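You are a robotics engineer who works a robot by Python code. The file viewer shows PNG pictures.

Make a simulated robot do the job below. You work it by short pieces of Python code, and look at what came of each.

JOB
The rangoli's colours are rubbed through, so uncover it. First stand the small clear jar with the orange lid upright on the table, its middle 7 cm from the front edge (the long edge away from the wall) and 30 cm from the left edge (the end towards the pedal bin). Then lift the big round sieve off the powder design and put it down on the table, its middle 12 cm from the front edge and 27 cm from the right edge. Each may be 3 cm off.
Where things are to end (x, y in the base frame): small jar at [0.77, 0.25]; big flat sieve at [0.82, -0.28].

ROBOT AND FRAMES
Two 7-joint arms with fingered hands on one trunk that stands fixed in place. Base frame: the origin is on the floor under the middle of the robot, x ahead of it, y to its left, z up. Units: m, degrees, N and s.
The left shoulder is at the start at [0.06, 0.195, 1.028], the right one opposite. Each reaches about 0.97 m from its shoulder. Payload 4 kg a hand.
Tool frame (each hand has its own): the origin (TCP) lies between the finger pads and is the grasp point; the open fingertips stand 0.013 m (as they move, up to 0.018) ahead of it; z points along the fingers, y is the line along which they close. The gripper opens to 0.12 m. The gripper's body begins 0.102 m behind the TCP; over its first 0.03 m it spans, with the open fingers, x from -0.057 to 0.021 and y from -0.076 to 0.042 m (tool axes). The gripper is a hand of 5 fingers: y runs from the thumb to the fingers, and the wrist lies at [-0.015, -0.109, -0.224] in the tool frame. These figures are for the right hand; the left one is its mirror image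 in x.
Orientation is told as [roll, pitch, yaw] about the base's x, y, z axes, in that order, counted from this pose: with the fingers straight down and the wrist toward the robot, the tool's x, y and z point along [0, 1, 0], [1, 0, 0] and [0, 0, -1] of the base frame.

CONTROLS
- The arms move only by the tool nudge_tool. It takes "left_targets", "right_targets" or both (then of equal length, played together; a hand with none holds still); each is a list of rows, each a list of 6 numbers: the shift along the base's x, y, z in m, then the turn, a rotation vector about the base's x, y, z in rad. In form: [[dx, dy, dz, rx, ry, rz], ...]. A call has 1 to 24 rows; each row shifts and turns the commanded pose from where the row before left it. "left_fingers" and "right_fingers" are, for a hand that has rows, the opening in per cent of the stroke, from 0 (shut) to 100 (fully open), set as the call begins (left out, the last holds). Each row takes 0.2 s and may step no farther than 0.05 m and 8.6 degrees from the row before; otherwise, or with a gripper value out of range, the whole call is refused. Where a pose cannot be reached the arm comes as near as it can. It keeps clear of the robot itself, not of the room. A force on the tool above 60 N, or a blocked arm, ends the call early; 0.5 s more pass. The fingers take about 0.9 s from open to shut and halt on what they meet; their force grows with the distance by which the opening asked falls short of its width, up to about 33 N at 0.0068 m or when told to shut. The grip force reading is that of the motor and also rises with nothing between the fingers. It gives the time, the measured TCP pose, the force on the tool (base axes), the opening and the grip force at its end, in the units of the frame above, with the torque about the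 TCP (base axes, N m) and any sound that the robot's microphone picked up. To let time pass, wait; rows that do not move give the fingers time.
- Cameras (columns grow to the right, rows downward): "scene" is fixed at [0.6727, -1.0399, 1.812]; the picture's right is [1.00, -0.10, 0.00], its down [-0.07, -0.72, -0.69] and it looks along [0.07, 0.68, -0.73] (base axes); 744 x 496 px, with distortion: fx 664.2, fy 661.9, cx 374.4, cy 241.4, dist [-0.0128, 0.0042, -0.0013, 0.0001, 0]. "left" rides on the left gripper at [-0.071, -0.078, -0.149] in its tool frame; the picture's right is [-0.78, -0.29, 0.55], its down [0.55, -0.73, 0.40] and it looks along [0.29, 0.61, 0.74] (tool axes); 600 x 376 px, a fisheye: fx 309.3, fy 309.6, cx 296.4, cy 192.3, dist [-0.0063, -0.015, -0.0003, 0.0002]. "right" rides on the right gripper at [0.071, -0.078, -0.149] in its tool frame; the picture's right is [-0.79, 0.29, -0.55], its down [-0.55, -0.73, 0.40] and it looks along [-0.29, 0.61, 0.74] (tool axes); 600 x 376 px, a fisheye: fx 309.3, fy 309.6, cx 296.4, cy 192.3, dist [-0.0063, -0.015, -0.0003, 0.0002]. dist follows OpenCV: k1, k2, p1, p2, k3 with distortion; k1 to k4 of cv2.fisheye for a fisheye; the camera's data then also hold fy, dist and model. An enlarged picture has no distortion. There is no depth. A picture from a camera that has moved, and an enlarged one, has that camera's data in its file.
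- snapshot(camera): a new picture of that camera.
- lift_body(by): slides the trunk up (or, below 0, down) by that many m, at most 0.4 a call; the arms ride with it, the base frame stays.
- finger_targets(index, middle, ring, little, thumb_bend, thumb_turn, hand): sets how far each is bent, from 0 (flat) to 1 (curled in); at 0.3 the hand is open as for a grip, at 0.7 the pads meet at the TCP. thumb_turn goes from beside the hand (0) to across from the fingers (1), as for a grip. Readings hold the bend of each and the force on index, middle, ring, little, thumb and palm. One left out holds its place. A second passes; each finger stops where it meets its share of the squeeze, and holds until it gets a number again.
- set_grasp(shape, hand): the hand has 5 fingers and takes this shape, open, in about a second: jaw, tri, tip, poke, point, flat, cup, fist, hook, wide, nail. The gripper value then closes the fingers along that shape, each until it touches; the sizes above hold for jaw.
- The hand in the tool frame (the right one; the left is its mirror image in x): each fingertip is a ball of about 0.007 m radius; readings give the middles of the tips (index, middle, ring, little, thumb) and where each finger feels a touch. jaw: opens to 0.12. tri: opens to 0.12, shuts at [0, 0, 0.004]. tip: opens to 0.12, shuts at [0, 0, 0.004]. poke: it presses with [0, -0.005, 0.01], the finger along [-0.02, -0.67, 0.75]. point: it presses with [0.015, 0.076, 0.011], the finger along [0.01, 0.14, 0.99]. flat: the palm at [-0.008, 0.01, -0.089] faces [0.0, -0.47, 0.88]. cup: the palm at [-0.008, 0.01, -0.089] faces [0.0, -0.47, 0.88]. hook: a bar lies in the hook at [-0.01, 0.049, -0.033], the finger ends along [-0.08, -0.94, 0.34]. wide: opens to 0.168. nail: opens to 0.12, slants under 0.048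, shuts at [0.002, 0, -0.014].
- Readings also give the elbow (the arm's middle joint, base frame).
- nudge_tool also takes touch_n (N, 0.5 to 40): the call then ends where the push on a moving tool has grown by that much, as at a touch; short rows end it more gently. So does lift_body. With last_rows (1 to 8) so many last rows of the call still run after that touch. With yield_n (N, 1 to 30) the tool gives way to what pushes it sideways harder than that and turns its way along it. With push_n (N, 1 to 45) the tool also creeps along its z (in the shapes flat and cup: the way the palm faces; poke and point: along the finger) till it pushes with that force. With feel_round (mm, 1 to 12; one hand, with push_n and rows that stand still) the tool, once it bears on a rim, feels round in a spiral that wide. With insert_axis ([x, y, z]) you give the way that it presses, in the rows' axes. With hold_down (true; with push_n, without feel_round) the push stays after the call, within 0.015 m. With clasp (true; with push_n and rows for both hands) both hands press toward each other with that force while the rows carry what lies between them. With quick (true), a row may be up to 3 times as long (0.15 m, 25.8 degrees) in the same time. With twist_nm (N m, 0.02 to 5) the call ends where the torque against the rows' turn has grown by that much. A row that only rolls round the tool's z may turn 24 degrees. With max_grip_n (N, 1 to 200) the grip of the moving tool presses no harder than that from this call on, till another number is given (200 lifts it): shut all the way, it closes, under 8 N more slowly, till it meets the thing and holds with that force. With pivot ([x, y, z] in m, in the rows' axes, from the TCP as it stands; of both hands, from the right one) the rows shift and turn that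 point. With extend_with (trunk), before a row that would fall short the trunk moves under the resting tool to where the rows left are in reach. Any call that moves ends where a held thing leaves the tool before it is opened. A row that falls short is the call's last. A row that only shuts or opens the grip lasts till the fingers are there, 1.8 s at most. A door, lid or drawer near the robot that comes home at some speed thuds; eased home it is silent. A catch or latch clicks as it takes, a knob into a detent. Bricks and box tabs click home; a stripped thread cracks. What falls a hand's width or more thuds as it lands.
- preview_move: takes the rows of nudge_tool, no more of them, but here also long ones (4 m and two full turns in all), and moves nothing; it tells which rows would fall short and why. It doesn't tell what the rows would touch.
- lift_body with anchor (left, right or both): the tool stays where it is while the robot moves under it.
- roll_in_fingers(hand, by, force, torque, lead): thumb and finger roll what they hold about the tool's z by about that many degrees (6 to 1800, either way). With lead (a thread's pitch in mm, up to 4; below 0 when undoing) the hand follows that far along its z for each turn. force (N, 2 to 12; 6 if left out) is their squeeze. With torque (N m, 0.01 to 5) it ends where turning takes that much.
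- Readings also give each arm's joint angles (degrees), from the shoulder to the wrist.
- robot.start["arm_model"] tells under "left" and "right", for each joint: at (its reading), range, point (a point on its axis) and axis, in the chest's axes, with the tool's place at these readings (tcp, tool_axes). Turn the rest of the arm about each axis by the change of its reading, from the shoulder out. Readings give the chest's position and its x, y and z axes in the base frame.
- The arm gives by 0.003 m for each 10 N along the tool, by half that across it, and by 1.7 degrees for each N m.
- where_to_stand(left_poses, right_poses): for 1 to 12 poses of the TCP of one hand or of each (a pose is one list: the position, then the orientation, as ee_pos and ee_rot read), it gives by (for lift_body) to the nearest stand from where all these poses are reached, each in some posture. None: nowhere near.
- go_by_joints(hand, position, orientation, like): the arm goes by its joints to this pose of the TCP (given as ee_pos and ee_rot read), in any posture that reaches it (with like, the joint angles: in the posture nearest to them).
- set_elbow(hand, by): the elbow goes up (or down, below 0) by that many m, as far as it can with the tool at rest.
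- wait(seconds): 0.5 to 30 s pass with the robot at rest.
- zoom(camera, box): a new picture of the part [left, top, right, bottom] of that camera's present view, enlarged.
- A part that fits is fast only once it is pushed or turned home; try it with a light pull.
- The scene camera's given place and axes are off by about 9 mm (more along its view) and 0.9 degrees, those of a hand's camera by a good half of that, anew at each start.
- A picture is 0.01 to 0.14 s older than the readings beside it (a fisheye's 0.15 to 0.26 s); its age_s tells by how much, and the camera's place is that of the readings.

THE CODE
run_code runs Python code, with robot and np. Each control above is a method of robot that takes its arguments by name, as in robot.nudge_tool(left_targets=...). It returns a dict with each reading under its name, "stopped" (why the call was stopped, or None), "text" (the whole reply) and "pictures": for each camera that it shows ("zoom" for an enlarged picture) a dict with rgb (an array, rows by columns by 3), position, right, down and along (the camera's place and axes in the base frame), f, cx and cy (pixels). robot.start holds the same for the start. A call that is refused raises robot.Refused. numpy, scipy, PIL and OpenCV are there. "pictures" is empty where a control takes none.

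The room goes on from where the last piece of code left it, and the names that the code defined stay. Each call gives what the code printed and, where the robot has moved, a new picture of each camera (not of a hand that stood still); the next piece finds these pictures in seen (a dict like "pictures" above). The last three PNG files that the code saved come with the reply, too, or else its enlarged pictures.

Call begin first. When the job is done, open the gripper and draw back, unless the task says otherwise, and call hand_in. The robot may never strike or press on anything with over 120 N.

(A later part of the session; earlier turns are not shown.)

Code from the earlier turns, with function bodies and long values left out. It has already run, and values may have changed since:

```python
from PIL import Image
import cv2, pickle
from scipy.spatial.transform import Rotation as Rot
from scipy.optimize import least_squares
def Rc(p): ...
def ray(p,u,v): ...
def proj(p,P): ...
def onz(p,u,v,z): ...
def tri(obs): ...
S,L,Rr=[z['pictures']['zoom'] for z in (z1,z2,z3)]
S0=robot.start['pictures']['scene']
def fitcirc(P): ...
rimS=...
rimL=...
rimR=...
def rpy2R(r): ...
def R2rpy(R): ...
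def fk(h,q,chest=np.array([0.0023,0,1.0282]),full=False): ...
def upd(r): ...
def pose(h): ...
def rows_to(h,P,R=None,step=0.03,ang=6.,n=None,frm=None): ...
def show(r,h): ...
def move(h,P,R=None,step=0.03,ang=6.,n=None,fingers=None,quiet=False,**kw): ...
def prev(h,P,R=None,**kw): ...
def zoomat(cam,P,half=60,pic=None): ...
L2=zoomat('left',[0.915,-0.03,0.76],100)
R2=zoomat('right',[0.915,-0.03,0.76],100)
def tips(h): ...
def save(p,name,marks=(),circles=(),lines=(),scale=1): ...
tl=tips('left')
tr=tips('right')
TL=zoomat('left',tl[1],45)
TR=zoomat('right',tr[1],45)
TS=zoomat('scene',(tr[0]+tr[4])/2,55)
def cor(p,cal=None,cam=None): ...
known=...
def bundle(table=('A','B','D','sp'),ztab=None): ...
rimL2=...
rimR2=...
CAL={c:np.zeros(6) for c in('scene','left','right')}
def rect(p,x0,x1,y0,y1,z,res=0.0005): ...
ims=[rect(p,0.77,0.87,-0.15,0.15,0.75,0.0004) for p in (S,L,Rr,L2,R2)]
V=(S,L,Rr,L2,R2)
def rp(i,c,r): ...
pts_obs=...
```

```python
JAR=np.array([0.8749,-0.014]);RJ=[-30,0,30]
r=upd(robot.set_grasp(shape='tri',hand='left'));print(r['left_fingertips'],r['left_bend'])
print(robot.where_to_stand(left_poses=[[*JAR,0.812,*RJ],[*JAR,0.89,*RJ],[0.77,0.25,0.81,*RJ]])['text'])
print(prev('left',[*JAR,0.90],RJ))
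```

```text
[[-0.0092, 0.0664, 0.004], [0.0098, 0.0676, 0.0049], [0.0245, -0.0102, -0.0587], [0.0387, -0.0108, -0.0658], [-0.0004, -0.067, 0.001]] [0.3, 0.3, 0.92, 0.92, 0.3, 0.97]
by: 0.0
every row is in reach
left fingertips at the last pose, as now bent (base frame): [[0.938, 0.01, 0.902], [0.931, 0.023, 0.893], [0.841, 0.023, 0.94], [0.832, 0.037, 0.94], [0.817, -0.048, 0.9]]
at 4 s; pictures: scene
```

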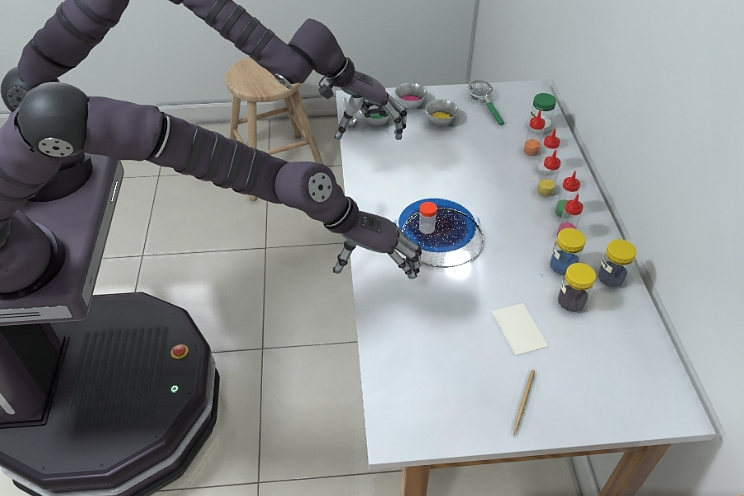

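```python
move('right',[0.70,-0.25,0.88],[0,0,0])
move('left',[*JAR,0.90],RJ,step=0.02,ang=4,fingers=65)
r=move('left',[*JAR,0.86],RJ,step=0.015)
print(r['left_fingertips']);print(tips('left'))
a=zoomat('left',[*JAR,0.82],80);b=zoomat('right',[*JAR,0.82],60)
t=np.linspace(0,2*np.pi,40)
ring=lambda c,rad,z:np.c_[c[0]+rad*np.cos(t),c[1]+rad*np.sin(t),np.full(40,z)]
for p,n in((a,'a.png'),(b,'b.png')):
    save(cor(p),n,circles=[(x,0.007) for x in tips('left')[[0,1,4]]],lines=[ring(JAR,0.0185,0.828),ring(JAR,0.017,0.764)])
```

```text
right stopped: None | ee_pos=[0.7004, -0.2482, 0.8791] ee_rot=[0.0, -0.1, 0.0] force=[0.0, -0.5, -0.5] wrist_torque=[0.05, 0.02, 0.01] finger_gap=0.1198 grip_force=0.1 finger forces=[0.0, 0.0, 0.0, 0.1, 0.1, 0.0] joint angles=[-7.4, 31.7, -10.9, 104.8, -62.3, 11.6, 51.6] chest [0.0027, 0.0005, 1.0273]
left stopped: None | ee_pos=[0.8751, -0.0145, 0.9023] ee_rot=[-29.8, 0.1, 29.8] force=[-0.4, -0.6, 0.4] wrist_torque=[0.02, 0.02, -0.04] finger_gap=0.078 grip_force=0.0 finger forces=[0.1, 0.1, 0.0, 0.0, 0.0, 0.0] joint angles=[-20.7, 63.5, -7.1, 60.5, -53.9, 23.6, 95.4] chest [0.0029, 0.0001, 1.0272]
left stopped: None | ee_pos=[0.8763, -0.0141, 0.8597] ee_rot=[-30.1, -0.3, 30.1] force=[-0.1, 0.7, 0.0] wrist_torque=[0.0, -0.04, -0.03] finger_gap=0.078 grip_force=0.0 finger forces=[0.0, 0.1, 0.1, 0.1, 0.0, 0.1] joint angles=[-22.6, 67.1, -13.9, 62.1, -54.5, 17.5, 101.4] chest [0.0035, -0.0007, 1.0276]
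[[-0.0094, 0.0462, 0.005], [0.0087, 0.0465, 0.0054], [0.023, -0.0112, -0.0659], [0.0376, -0.011, -0.0735], [0.0003, -0.0472, 0.0042]]
[[ 0.9216 -0.0001  0.8603]
 [ 0.9142  0.0134  0.8509]
 [ 0.8399  0.026   0.9051]
 [ 0.8318  0.0403  0.9044]
 [ 0.8364 -0.0394  0.8557]]
at 9 s; pictures: scene, right, left, a.png, b.png
```

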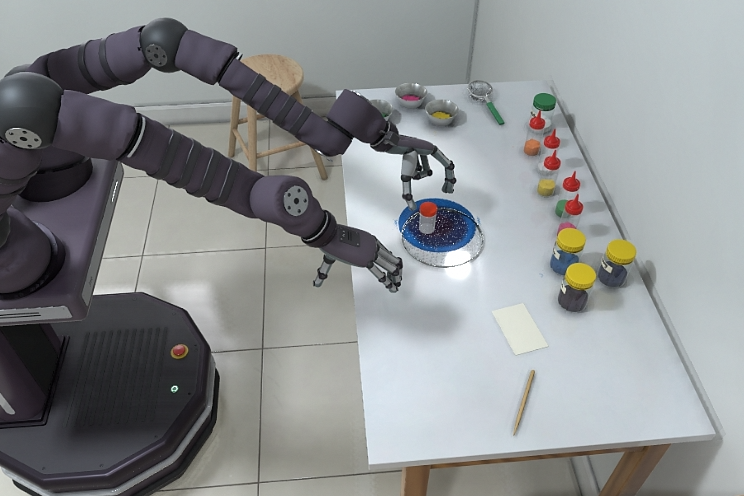

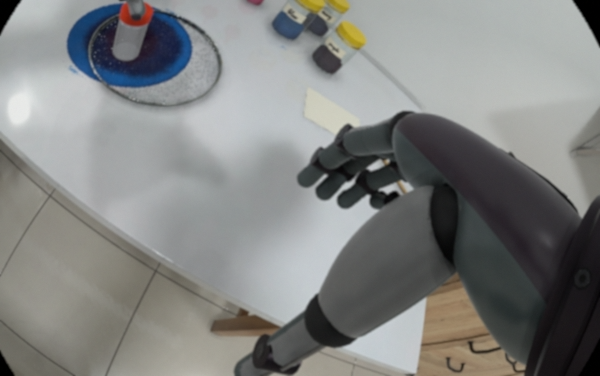

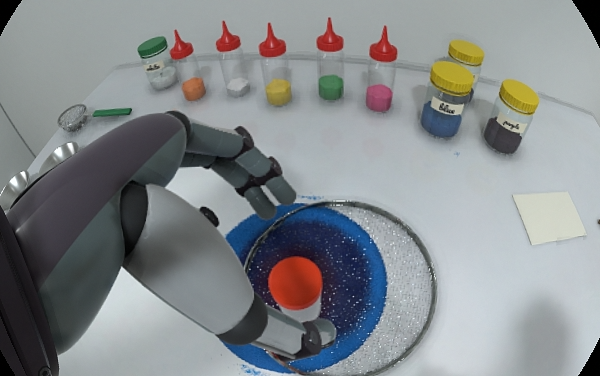

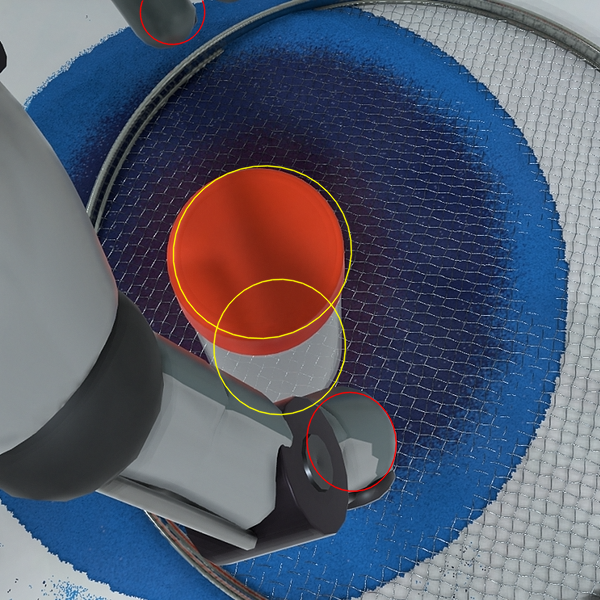

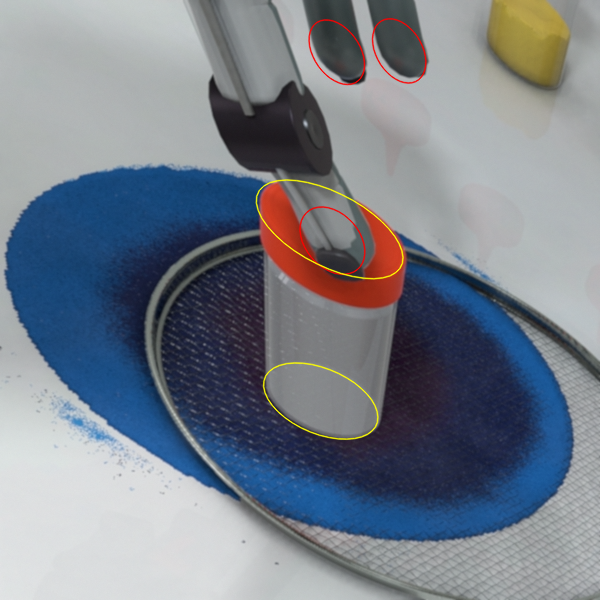

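```python
r=move('left',[0.874,-0.011,0.806],RJ,step=0.008,touch_n=4)
print(tips('left'))
r=upd(robot.nudge_tool(left_targets=[[0]*6]*3,left_fingers=40,max_grip_n=7));show(r,'left')
r=upd(robot.nudge_tool(left_targets=[[0]*6]*8,left_fingers=0,max_grip_n=7));print(r['text'])
a=zoomat('left',[*JAR,0.81],80);b=zoomat('right',[*JAR,0.80],50);c=zoomat('scene',[*JAR,0.80],50)
```

```text
left stopped: None | ee_pos=[0.8733, -0.0102, 0.8048] ee_rot=[-30.1, 0.4, 30.0] force=[0.3, 0.1, -0.3] wrist_torque=[0.02, 0.0, -0.01] finger_gap=0.078 grip_force=0.1 finger forces=[0.0, 0.0, 0.0, 0.0, 0.1, 0.1] joint angles=[-23.2, 72.3, -19.4, 61.9, -53.7, 11.8, 105.4] chest [0.0035, -0.0006, 1.0276]
[[ 0.9186  0.0037  0.8049]
 [ 0.9111  0.0172  0.7954]
 [ 0.8374  0.0302  0.8504]
 [ 0.8293  0.0446  0.8496]
 [ 0.8333 -0.0354  0.8013]]
left stopped: None | ee_pos=[0.8739, -0.0117, 0.8054] ee_rot=[-30.1, 0.4, 30.0] force=[-1.0, 0.4, -0.1] wrist_torque=[0.02, -0.01, 0.0] finger_gap=0.049 grip_force=0.1 finger forces=[0.1, 0.0, 0.1, 0.1, 0.0, 0.0] joint angles=[-23.3, 72.3, -19.6, 62.1, -53.6, 11.6, 105.6] chest [0.0035, -0.0007, 1.0276]
t: 16.4
left_ee_pos: [0.8739, -0.0117, 0.8054]
left_ee_rot: [-30.1, 0.4, 30.0]
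left_force: [0.1, 0.3, 0.0]
left_mean force: [-0.09, 0.09, 0.15]
left_wrist_torque: [-0.02, -0.02, -0.02]
left_finger_gap: 0.0255
left_grip_force: 6.8
left_shape: tri
left_bend: [0.62, 0.63, 1.0, 1.0, 0.61, 1.0]
left_finger forces: [3.8, 2.4, 0.0, 0.0, 6.2, 0.0]
left_fingertips: [[-0.0089, 0.0192, 0.0051], [0.0088, 0.0191, 0.0037], [0.0245, -0.0057, -0.0774], [0.0382, -0.0083, -0.0841], [-0.0003, -0.0229, 0.0037]]
left_touch: [[-0.0079, 0.0142, 0.0039], [0.0073, 0.014, 0.006], -, -, [-0.0007, -0.0167, 0.0041]]
left_joint angles: [-23.3, 72.3, -19.6, 62.1, -53.6, 11.6, 105.6]
left_elbow: [0.3831, 0.1027, 1.1415]
right_ee_pos: [0.699, -0.2481, 0.8797]
right_ee_rot: [0.1, 0.0, 0.0]
right_force: [-0.7, 0.3, -0.3]
right_mean force: [0.01, 0.11, -0.1]
right_wrist_torque: [0.02, 0.0, 0.01]
right_finger_gap: 0.1198
right_grip_force: 0.1
right_shape: jaw
right_bend: [0.3, 0.3, 0.3, 0.3, 0.3, 0.97]
right_finger forces: [0.0, 0.1, 0.0, 0.0, 0.1, 0.0]
right_fingertips: [[0.0062, 0.0672, 0.0051], [-0.0115, 0.0672, 0.0047], [-0.0276, 0.0673, -0.0001], [-0.0432, 0.0684, -0.0182], [-0.0001, -0.0669, 0.0017]]
right_joint angles: [-7.3, 31.6, -10.7, 104.8, -62.2, 11.7, 51.4]
right_elbow: [0.2736, -0.2757, 1.2997]
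left joints allow a turn about the tool's z of: [80.0, -30.0]
trunk travel left (down, up): [-0.45, 0.14]
chest position: [0.0035, -0.0007, 1.0276]
chest axes: [[1.0, 0.0, -0.0029], [0.0, 1.0, 0.0007], [0.0029, -0.0007, 1.0]]
at 16 s; pictures: scene, left, 065_zoom.png, 067_zoom.png, 069_zoom.png
```

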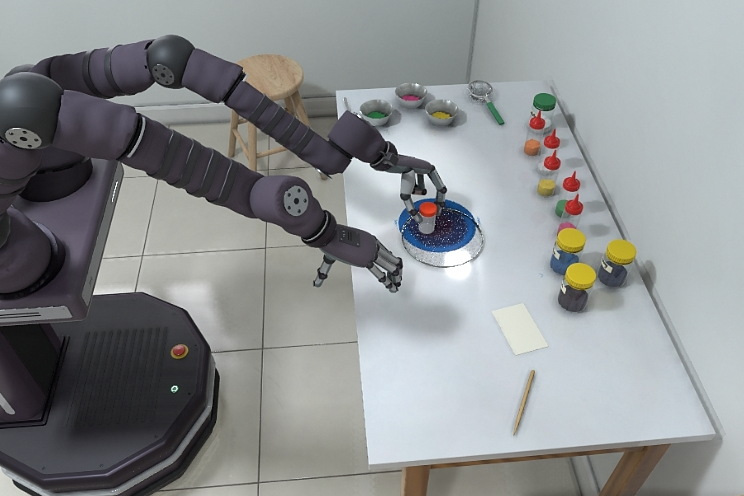

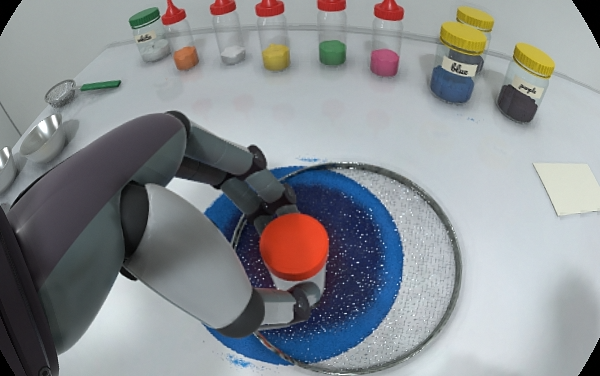

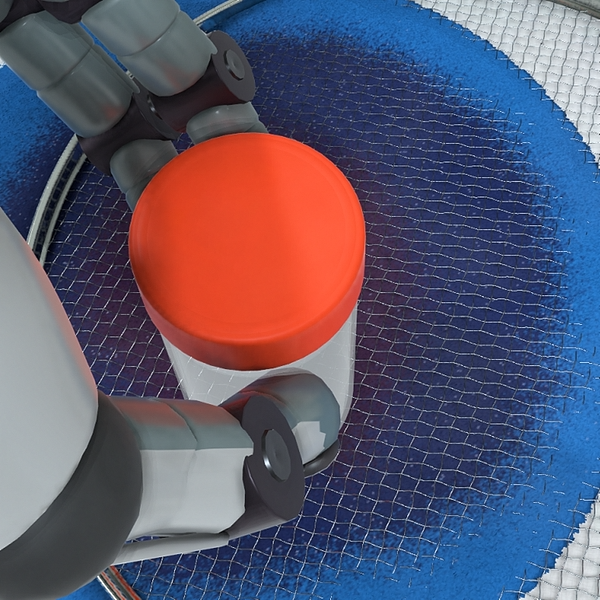

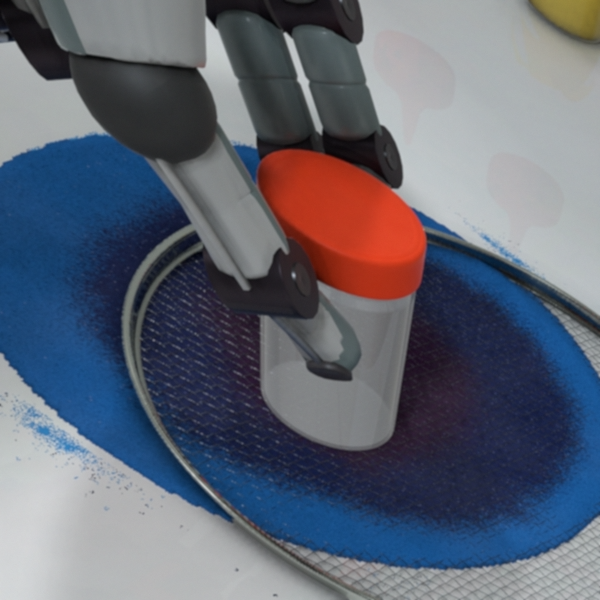

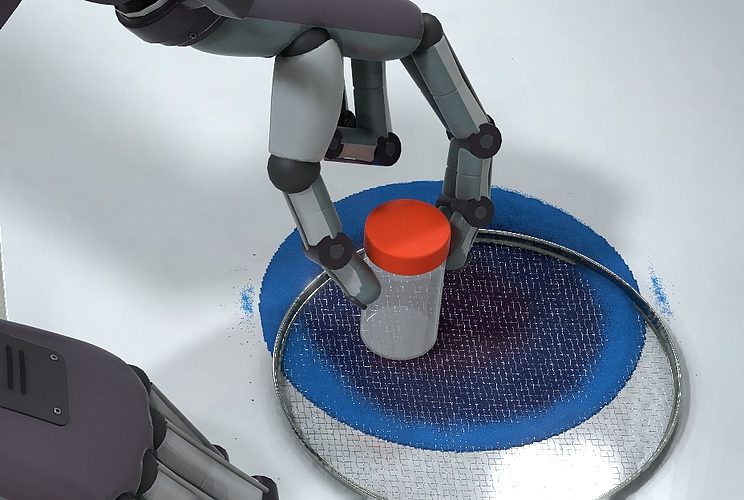

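```python
P,R=pose('left');Pg=P.copy()
r=move('left',P+[0,0,0.02],RJ,step=0.005)
r=move('left',P+[0,0,0.06],RJ,step=0.01)
a=zoomat('scene',[*JAR,0.83],50)
if not r['stopped'] and r['left_finger_gap']>0.02:
    print(prev('left',[0.77,0.251,0.85],RJ))
    r=move('left',[0.77,0.251,0.85],RJ,step=0.02)
    b=zoomat('left',[0.77,0.25,0.84],80);c=zoomat('scene',[0.77,0.25,0.82],50)
```

```text
left stopped: None | ee_pos=[0.8725, -0.0117, 0.8256] ee_rot=[-29.9, -0.2, 30.1] force=[0.3, -0.7, 0.0] wrist_torque=[0.02, 0.03, 0.0] finger_gap=0.026 grip_force=7.0 finger forces=[3.7, 2.6, 0.0, 0.0, 6.2, 0.1] joint angles=[-24.2, 70.2, -19.6, 63.3, -53.3, 12.6, 104.8] chest [0.0035, -0.0007, 1.0276]
    left_touch [[-0.0075, 0.0144, 0.0045], [0.0064, 0.0138, 0.0064], None, None, [-0.0004, -0.0172, 0.0041]]
left stopped: None | ee_pos=[0.8741, -0.0113, 0.8658] ee_rot=[-30.1, 0.1, 29.8] force=[-0.4, -0.2, 0.3] wrist_torque=[0.0, 0.0, -0.02] finger_gap=0.026 grip_force=6.8 finger forces=[3.7, 2.6, 0.0, 0.1, 6.1, 0.0] joint angles=[-21.4, 65.7, -11.9, 63.0, -55.8, 18.0, 100.9] chest [0.0035, -0.0007, 1.0275]
    left_touch [[-0.0059, 0.0139, 0.0034], [0.0071, 0.0141, 0.0061], None, None, [0.0001, -0.0162, 0.0041]]
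every row is in reach
left fingertips at the last pose, as now bent (base frame): [[0.791, 0.252, 0.85], [0.783, 0.266, 0.841], [0.734, 0.3, 0.905], [0.726, 0.313, 0.903], [0.751, 0.238, 0.846]]
left stopped: None | ee_pos=[0.77, 0.2522, 0.8468] ee_rot=[-30.1, 0.0, 29.8] force=[0.3, 0.5, 0.1] wrist_torque=[0.0, 0.01, 0.0] finger_gap=0.0267 grip_force=6.7 finger forces=[3.8, 2.8, 0.0, 0.1, 6.4, 0.0] joint angles=[-18.2, 47.5, -37.2, 98.0, -56.8, -15.8, 96.4] chest [0.0032, 0.0001, 1.0275]
    left_touch [[-0.008, 0.0143, 0.0042], [0.0067, 0.0146, 0.0065], None, None, [0.0002, -0.0176, 0.0038]]
at 23 s; pictures: scene, left, 074_zoom.png, 078_zoom.png, 080_zoom.png
```

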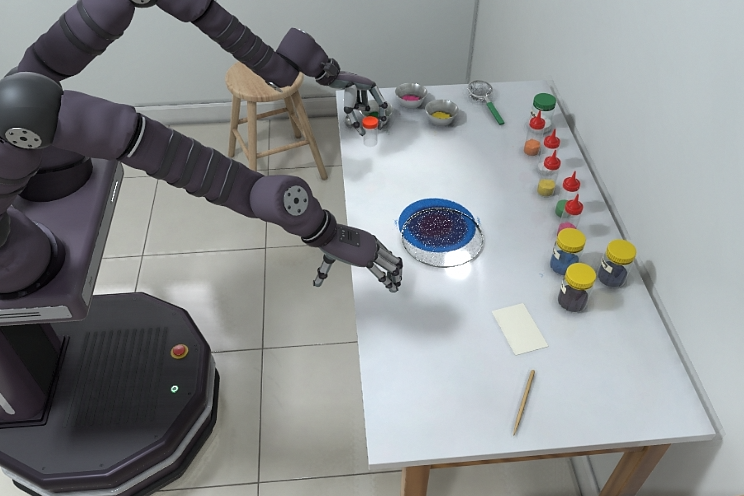

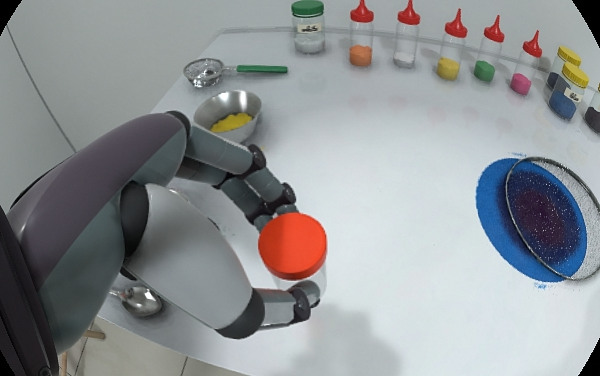

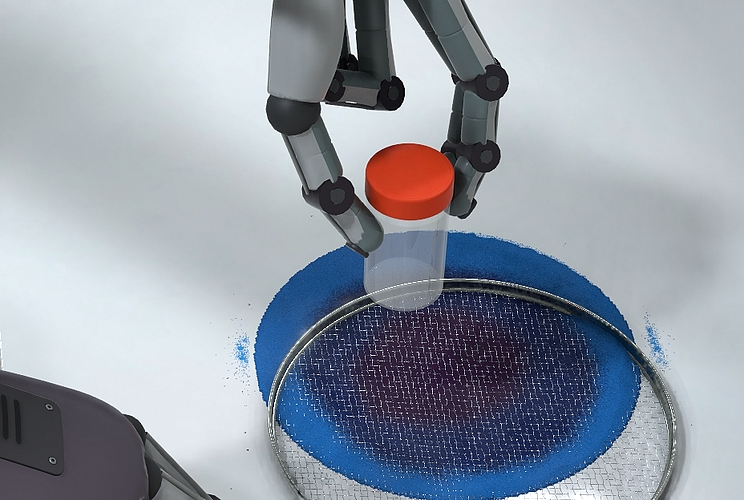

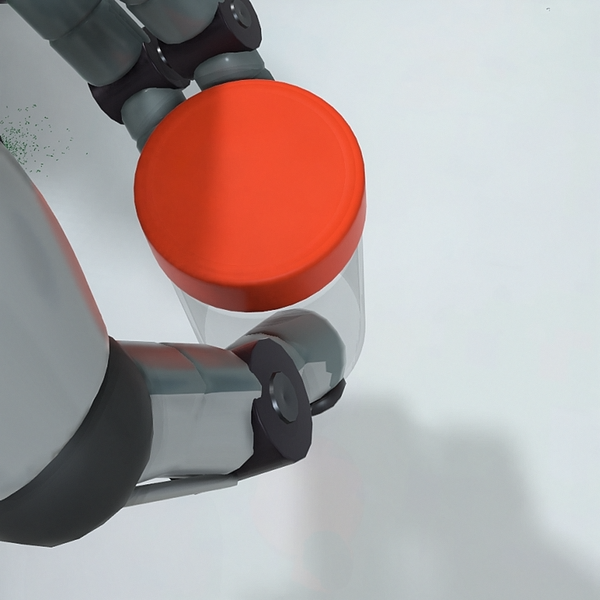

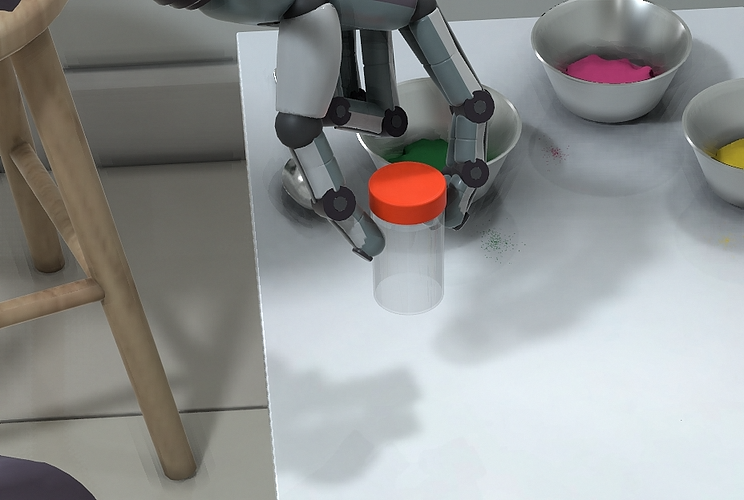

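```python
r=move('left',[0.770,0.251,0.815],RJ,step=0.008)
r=move('left',[0.770,0.251,0.797],RJ,step=0.001,touch_n=2)
print(r['text'][:400])
r=upd(robot.wait(seconds=0.6));print(r['left_mean force'] if 'left_mean force' in r else r['left_force'],r['left_ee_pos'])
c=zoomat('scene',[0.77,0.25,0.80],40)
```

```text
left stopped: None | ee_pos=[0.7699, 0.2522, 0.816] ee_rot=[-29.6, -0.2, 30.3] force=[0.1, -0.2, 0.2] wrist_torque=[0.02, 0.02, -0.03] finger_gap=0.0267 grip_force=7.3 finger forces=[3.7, 2.7, 0.0, 0.0, 6.4, 0.0] joint angles=[-20.0, 52.8, -40.6, 97.6, -49.8, -19.2, 93.3] chest [0.0032, 0.0001, 1.0271]
    left_touch [[-0.0081, 0.0141, 0.0045], [0.0071, 0.0138, 0.0065], None, None, [-0.0001, -0.0169, 0.0041]]
left stopped: stopped in row 19 (left hand): the force on the tool changed by as much as was asked; the commanded pose now lies on the row's line, as far along as the tool got | ee_pos=[0.7704, 0.2487, 0.8028] ee_rot=[-30.0, 0.1, 29.8] force=[-0.8, -0.4, 0.3] wrist_torque=[0.03, 0.0, 0.0] finger_gap=0.0267 grip_force=6.9 finger forces=[3.9, 3.0, 0.1, 0.0, 6.5, 0.0] joint angles=[-19.2, 54.4, -40.0, 96.9, -48.5, -20.3, 92.4] chest [0.0032, 0.0001, 1.0271]
    left_touch [[-0.0083, 0.014, 0.0037], [0.0071, 0.0145, 0.0067], None, None, [-0.001, -0.016, 0.0044]]
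t: 28.5
left_ee_pos: [0.7704, 0.2487, 0.8028]
left_ee_rot: [-30.0, 0.1, 29.8]
left_force: [-0.8, -0.4, 0.3]
left_wrist_torque: [0.03, 0.0, 0.0]
left_finger_gap: 0.0267
left_grip_force: 6.9
left_shape: tri
left_bend: [0.62, 0.62, 1.0, 1.0, 0.6, 1.0]
left_finger forces: [3.9, 3.0, 0.1, 0.0, 6.5, 0.0]
left_fingertips: [[-0.0089, 0.0192, 0.0051], [0.0088, 0.0191, 0.0037], [0.0245, -0.0057, -0.0774], [
[0.05, -0.04, 0.83] [0.7703, 0.2487, 0.8028]
at 29 s; pictures: scene, left, 086_zoom.png
```

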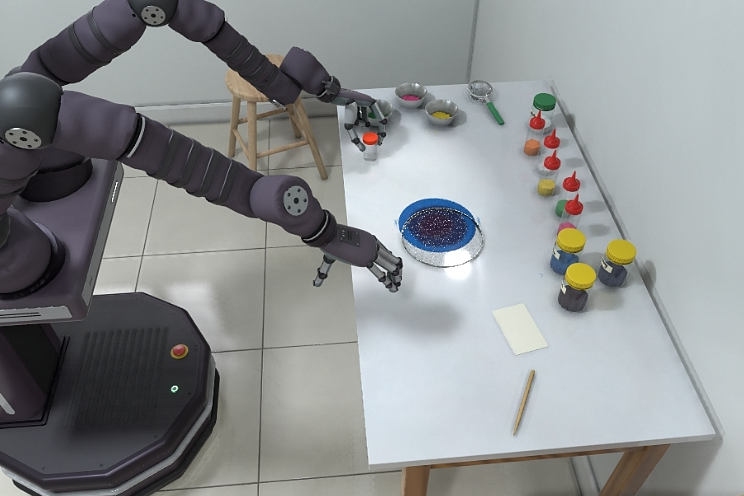

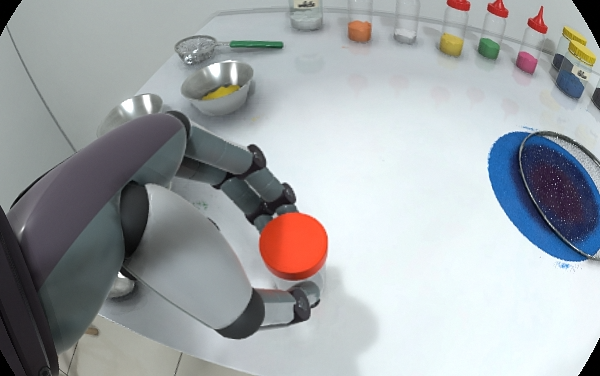

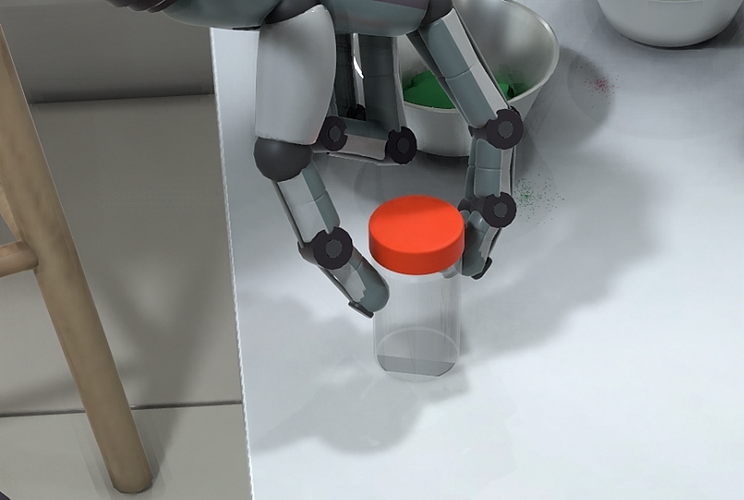

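```python
r=upd(robot.nudge_tool(left_targets=[[0]*6]*3,left_fingers=36));show(r,'left')
r=upd(robot.nudge_tool(left_targets=[[0]*6]*3,left_fingers=70));show(r,'left')
P,R=pose('left')
r=move('left',P+[0,0,0.09],RJ,step=0.012)
b=zoomat('left',[0.77,0.25,0.80],80);c=zoomat('scene',[0.77,0.25,0.80],40)
for p,n in((b,'a.png'),(c,'b.png')):
    save(cor(p),n,lines=[ring([0.77,0.25],0.0185,0.8255),ring([0.77,0.25],0.017,0.762)])
```

```text
left stopped: None | ee_pos=[0.7703, 0.2487, 0.8025] ee_rot=[-30.0, 0.2, 29.8] force=[-0.1, -0.2, -0.6] wrist_torque=[0.01, -0.03, -0.02] finger_gap=0.0433 grip_force=0.1 finger forces=[0.1, 0.0, 0.0, 0.0, 0.1, 0.1] joint angles=[-19.2, 54.4, -40.0, 96.9, -48.5, -20.3, 92.4] chest [0.0032, 0.0001, 1.0271]
left stopped: None | ee_pos=[0.7704, 0.2487, 0.8025] ee_rot=[-30.0, 0.2, 29.8] force=[0.3, -0.6, -0.6] wrist_torque=[0.01, 0.0, 0.0] finger_gap=0.0846 grip_force=0.0 finger forces=[0.0, 0.0, 0.0, 0.1, 0.1, 0.0] joint angles=[-19.2, 54.4, -40.0, 96.9, -48.5, -20.3, 92.4] chest [0.0032, 0.0001, 1.0271]
left stopped: None | ee_pos=[0.7704, 0.2486, 0.8923] ee_rot=[-30.3, -0.2, 30.0] force=[1.1, -0.2, 0.3] wrist_torque=[0.05, 0.0, -0.01] finger_gap=0.0846 grip_force=0.0 finger forces=[0.1, 0.0, 0.0, 0.0, 0.0, 0.0] joint angles=[-15.8, 40.4, -31.3, 98.8, -66.0, -9.6, 101.1] chest [0.0032, 0.0002, 1.0273]
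at 34 s; pictures: scene, left, a.png, b.png
```

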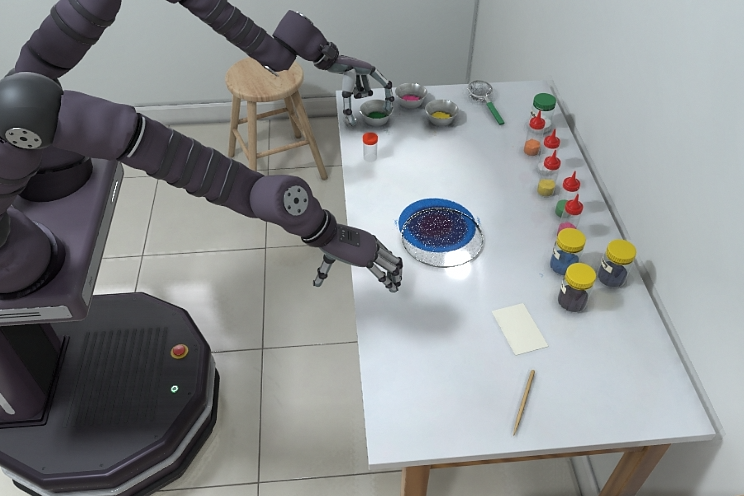

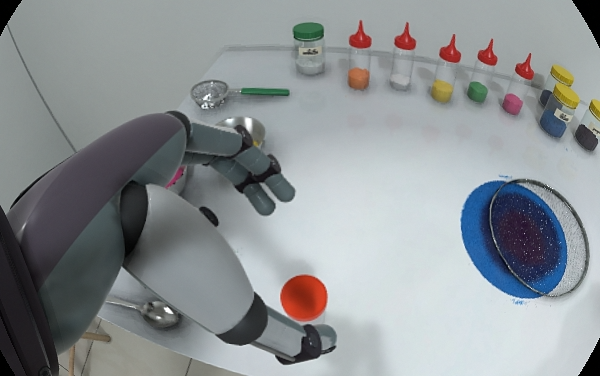

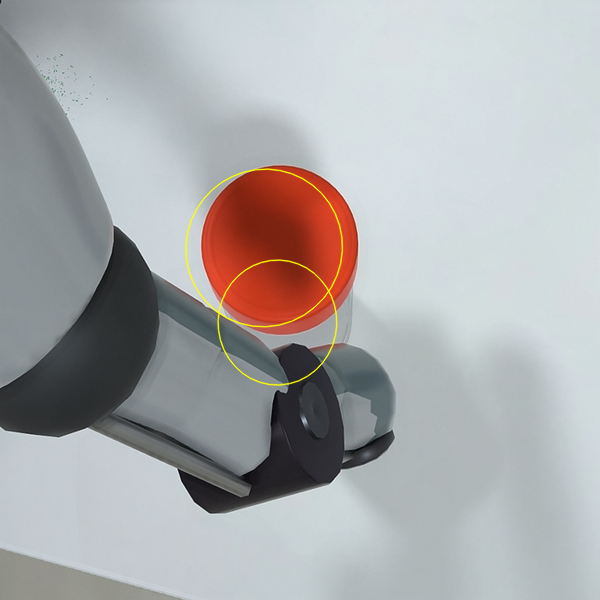

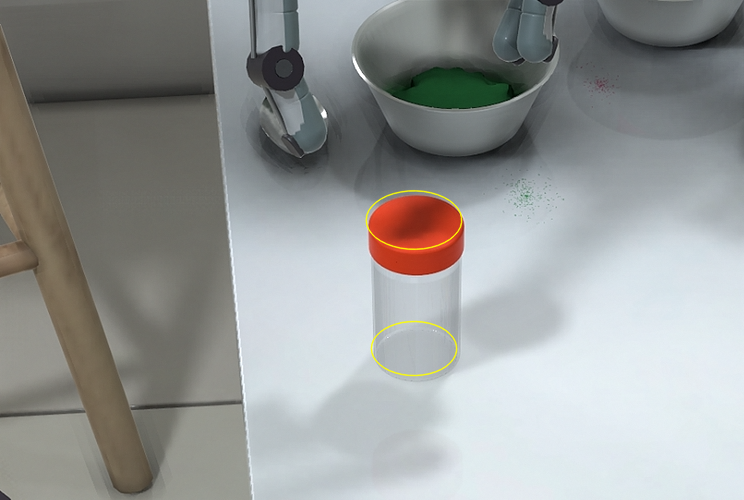

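```python
r=move('left',[0.70,0.15,0.95],[-15,-20,10],step=0.025)
print(prev('left',[0.70,0.08,0.875],[0,-60,-20]))
```

```text
left stopped: None | ee_pos=[0.7013, 0.1494, 0.95] ee_rot=[-15.1, -20.0, 9.9] force=[0.3, 0.1, -0.2] wrist_torque=[-0.02, 0.0, -0.02] finger_gap=0.0846 grip_force=0.1 finger forces=[0.0, 0.0, 0.0, 0.1, 0.1, 0.1] joint angles=[-59.4, 50.4, -66.3, 117.6, -30.4, -26.9, 65.5] chest [0.0029, -0.0002, 1.0273]
every row is in reach
left fingertips at the last pose, as now bent (base frame): [[0.722, 0.063, 0.915], [0.728, 0.08, 0.916], [0.648, 0.125, 0.899], [0.646, 0.139, 0.903], [0.678, 0.088, 0.83]]
at 36 s; pictures: scene, left
```

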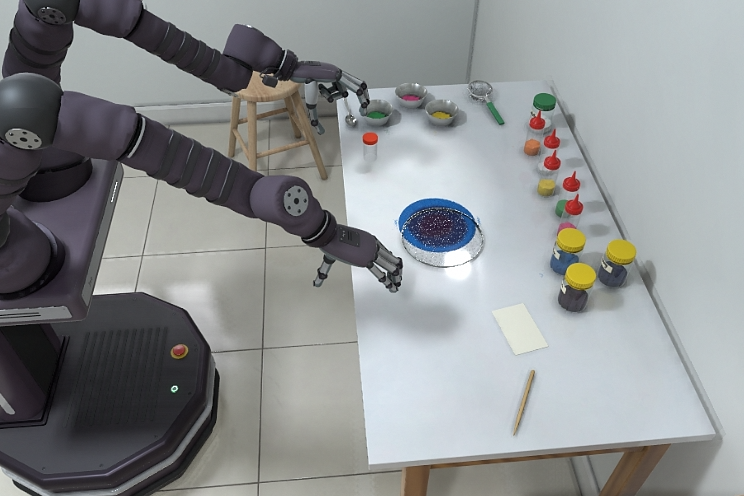

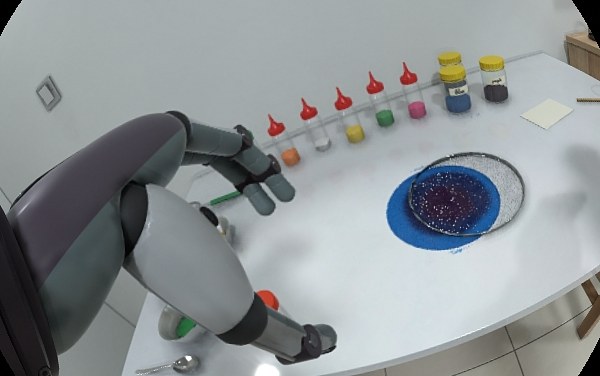

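```python
print(prev('left',[0.73,0.06,0.85],[0,-65,-20]))
r=move('left',[0.70,0.08,0.90],[0,-60,-20],step=0.02,ang=4)
r=move('left',[0.73,0.06,0.85],[0,-65,-20],step=0.012,ang=4,touch_n=5)
LA=zoomat('left',[0.905,-0.043,0.765],100);LB=zoomat('left',[0.875,-0.125,0.765],25);LC=zoomat('left',[0.82,-0.06,0.765],25)
print(LA['position'])
```

```text
every row is in reach
left fingertips at the last pose, as now bent (base frame): [[0.749, 0.044, 0.893], [0.755, 0.062, 0.893], [0.676, 0.106, 0.869], [0.674, 0.12, 0.873], [0.712, 0.067, 0.803]]
left stopped: None | ee_pos=[0.6982, 0.0798, 0.8999] ee_rot=[-0.2, -60.2, -19.6] force=[-0.2, 0.1, -0.5] wrist_torque=[0.02, 0.0, 0.02] finger_gap=0.0846 grip_force=0.0 finger forces=[0.1, 0.0, 0.0, 0.0, 0.0, 0.0] joint angles=[-53.4, 81.9, -57.8, 118.1, 10.9, -86.5, 39.0] chest [0.0026, 0.0002, 1.0273]
left stopped: None | ee_pos=[0.7298, 0.0602, 0.8508] ee_rot=[0.2, -64.9, -20.2] force=[0.1, -0.6, 0.2] wrist_torque=[0.04, -0.06, -0.02] finger_gap=0.0846 grip_force=0.1 finger forces=[0.0, 0.1, 0.0, 0.0, 0.1, 0.1] joint angles=[-47.0, 89.1, -52.3, 105.5, 17.6, -88.5, 34.4] chest [0.0035, -0.0009, 1.0292]
[0.5463 0.053  0.8446]
at 42 s; pictures: scene, left, 103_zoom.png, 105_zoom.png, 107_zoom.png
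```

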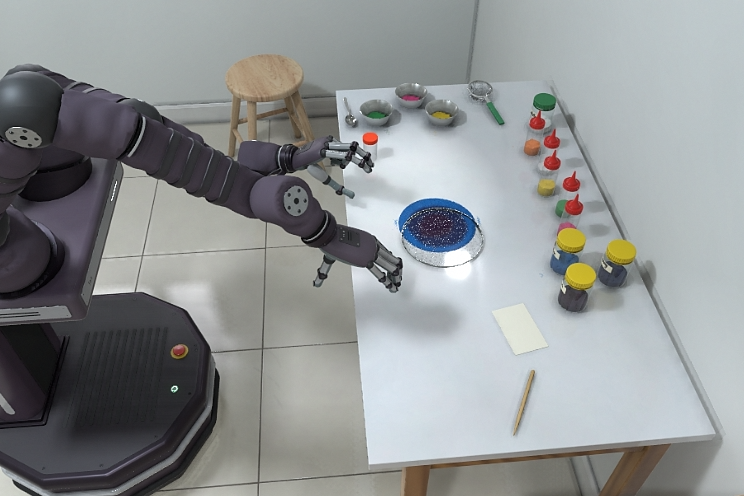

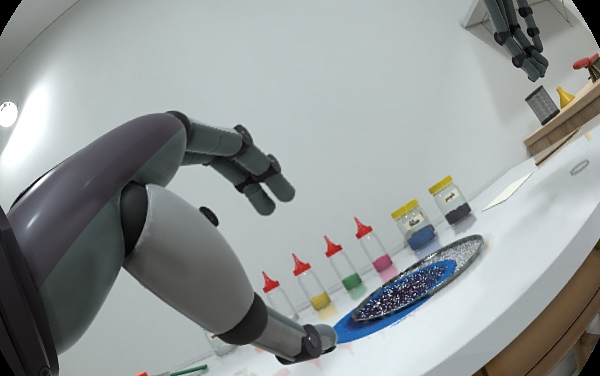

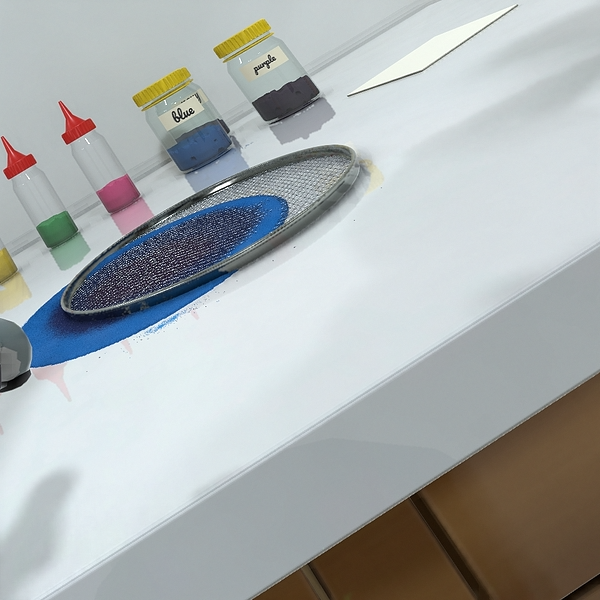

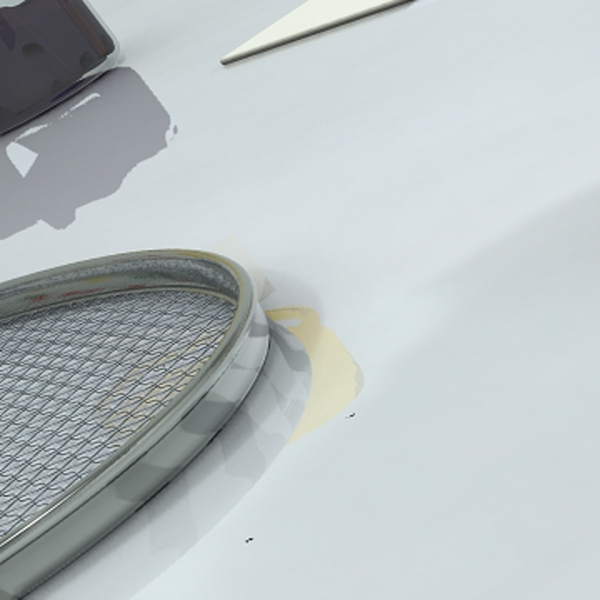

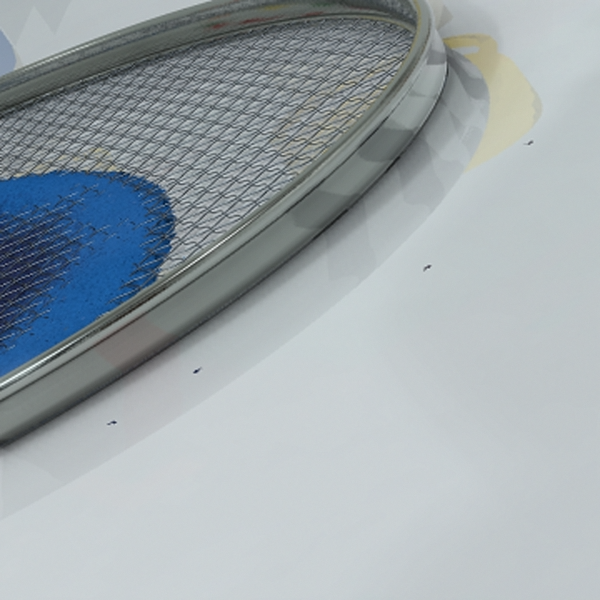

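```python
t=np.linspace(0,2*np.pi,200)
ring=lambda c,rad,z:np.c_[c[0]+rad*np.cos(t),c[1]+rad*np.sin(t),np.full(len(t),z)]
# fit top-of-rim circle (centre, radius, z) to all views
rimLA=[(62,303),(80,268),(130,232),(220,184),(300,152),(345,146),(357,160),(340,188),(280,229),(200,273),(120,306),(75,313)]
def rres(x):
    o=[]
    for p,r in ((S,rimS),(L,rimL),(Rr,rimR),(L2,rimL2),(R2,rimR2),(LA,rimLA)):
        q=cor(p)
        o+=[np.linalg.norm(onz(q,u,v,x[3])[:2]-x[:2])-x[2] for u,v in r]
    return o
s=least_squares(rres,[0.905,-0.043,0.089,0.768]);print(s.x,np.std(s.fun))
q=cor(LC);print('f',q['f'])
B=onz(q,200,326,0.762);print('bottom',B,np.linalg.norm(B[:2]-s.x[:2]))
for h in (0.005,0.006,0.007,0.008,0.009): print(h,proj(q,B+[0,0,h]))
for u,v in ((529,143),(427,267),(197,371)): print(onz(q,u,v,0.762))
SC=s.x[:2]
save(cor(LC),'a.png',lines=[ring(SC,0.09,0.762),ring(SC,0.089,0.769)])
save(cor(LB),'b.png',lines=[ring(SC,0.09,0.762),ring(SC,0.089,0.769)])
```

```text
[ 0.9056 -0.0432  0.0896  0.7673] 0.0019657512877943534
f 2238.2
bottom [ 0.816  -0.0541  0.762 ] 0.09031454662266772
0.005 [[171.7089 285.3171]]
0.006 [[166.0628 277.2293]]
0.007 [[160.4272 269.1566]]
0.008 [[154.802  261.0989]]
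0.009 [[149.1872 253.0562]]
[ 0.8103 -0.094   0.762 ]
[ 0.7946 -0.0689  0.762 ]
[ 0.8042 -0.0465  0.762 ]
at 42 s; pictures: a.png, b.png
```

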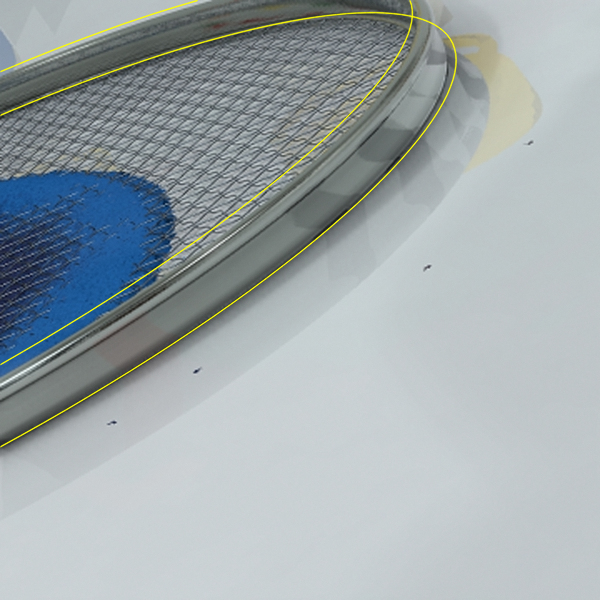

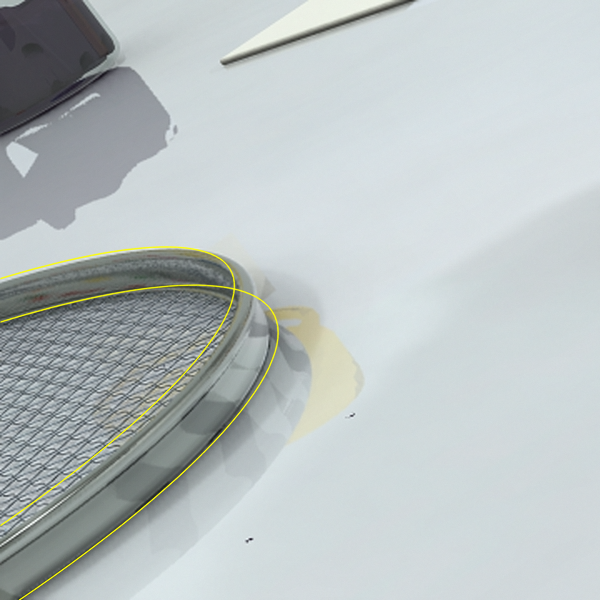

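```python
r=move('left',[0.70,0.085,0.85],[0,-65,-20],step=0.012)
r=upd(robot.set_grasp(shape='nail',hand='right'));print(r['right_fingertips'],r['right_bend'])
RS=[0,0,30]
print(prev('right',[0.80,-0.20,0.80],RS))
r=move('right',[0.80,-0.20,0.80],RS,step=0.015,ang=4,fingers=20)
print(r['right_fingertips'],r['right_bend'])
a=zoomat('left',[0.80,-0.20,0.80],30);b=zoomat('right',[0.80,-0.20,0.805],60);c=zoomat('scene',[0.80,-0.20,0.81],35)
```

```text
left stopped: None | ee_pos=[0.7003, 0.0839, 0.85] ee_rot=[0.1, -64.9, -20.2] force=[-0.3, 0.7, 0.5] wrist_torque=[-0.01, -0.02, 0.02] finger_gap=0.0846 grip_force=0.1 finger forces=[0.1, 0.0, 0.0, 0.0, 0.0, 0.0] joint angles=[-46.5, 89.0, -52.5, 111.5, 17.2, -94.4, 36.3] chest [0.0034, -0.0009, 1.0292]
[[0.0005, 0.067, 0.0051], [-0.0084, -0.0072, -0.0538], [-0.0239, -0.0104, -0.0588], [-0.0381, -0.0121, -0.0659], [-0.0004, -0.0673, 0.0021]] [0.3, 0.92, 0.92, 0.92, 0.3, 0.97]
every row is in reach
right fingertips at the last pose, as now bent (base frame): [[0.859, -0.167, 0.795], [0.799, -0.211, 0.854], [0.803, -0.227, 0.859], [0.81, -0.24, 0.866], [0.743, -0.234, 0.799]]
right stopped: None | ee_pos=[0.8, -0.1999, 0.8013] ee_rot=[0.0, -0.1, 30.2] force=[0.2, -0.7, -0.3] wrist_torque=[-0.03, 0.0, -0.01] finger_gap=0.0241 grip_force=0.0 finger forces=[0.0, 0.1, 0.0, 0.0, 0.0, 0.0] joint angles=[20.5, 59.9, 35.4, 69.5, -51.7, 31.6, -6.1] chest [0.0039, -0.001, 1.0292]
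[[0.0008, 0.0193, -0.0132], [-0.0079, -0.008, -0.0563], [-0.0236, -0.0102, -0.0652], [-0.037, -0.0113, -0.0747], [0.0006, -0.0206, -0.0139]] [0.71, 0.93, 0.95, 0.96, 0.5, 1.0]
at 47 s; pictures: scene, right, left, 114_zoom.png, 116_zoom.png, 118_zoom.png
```

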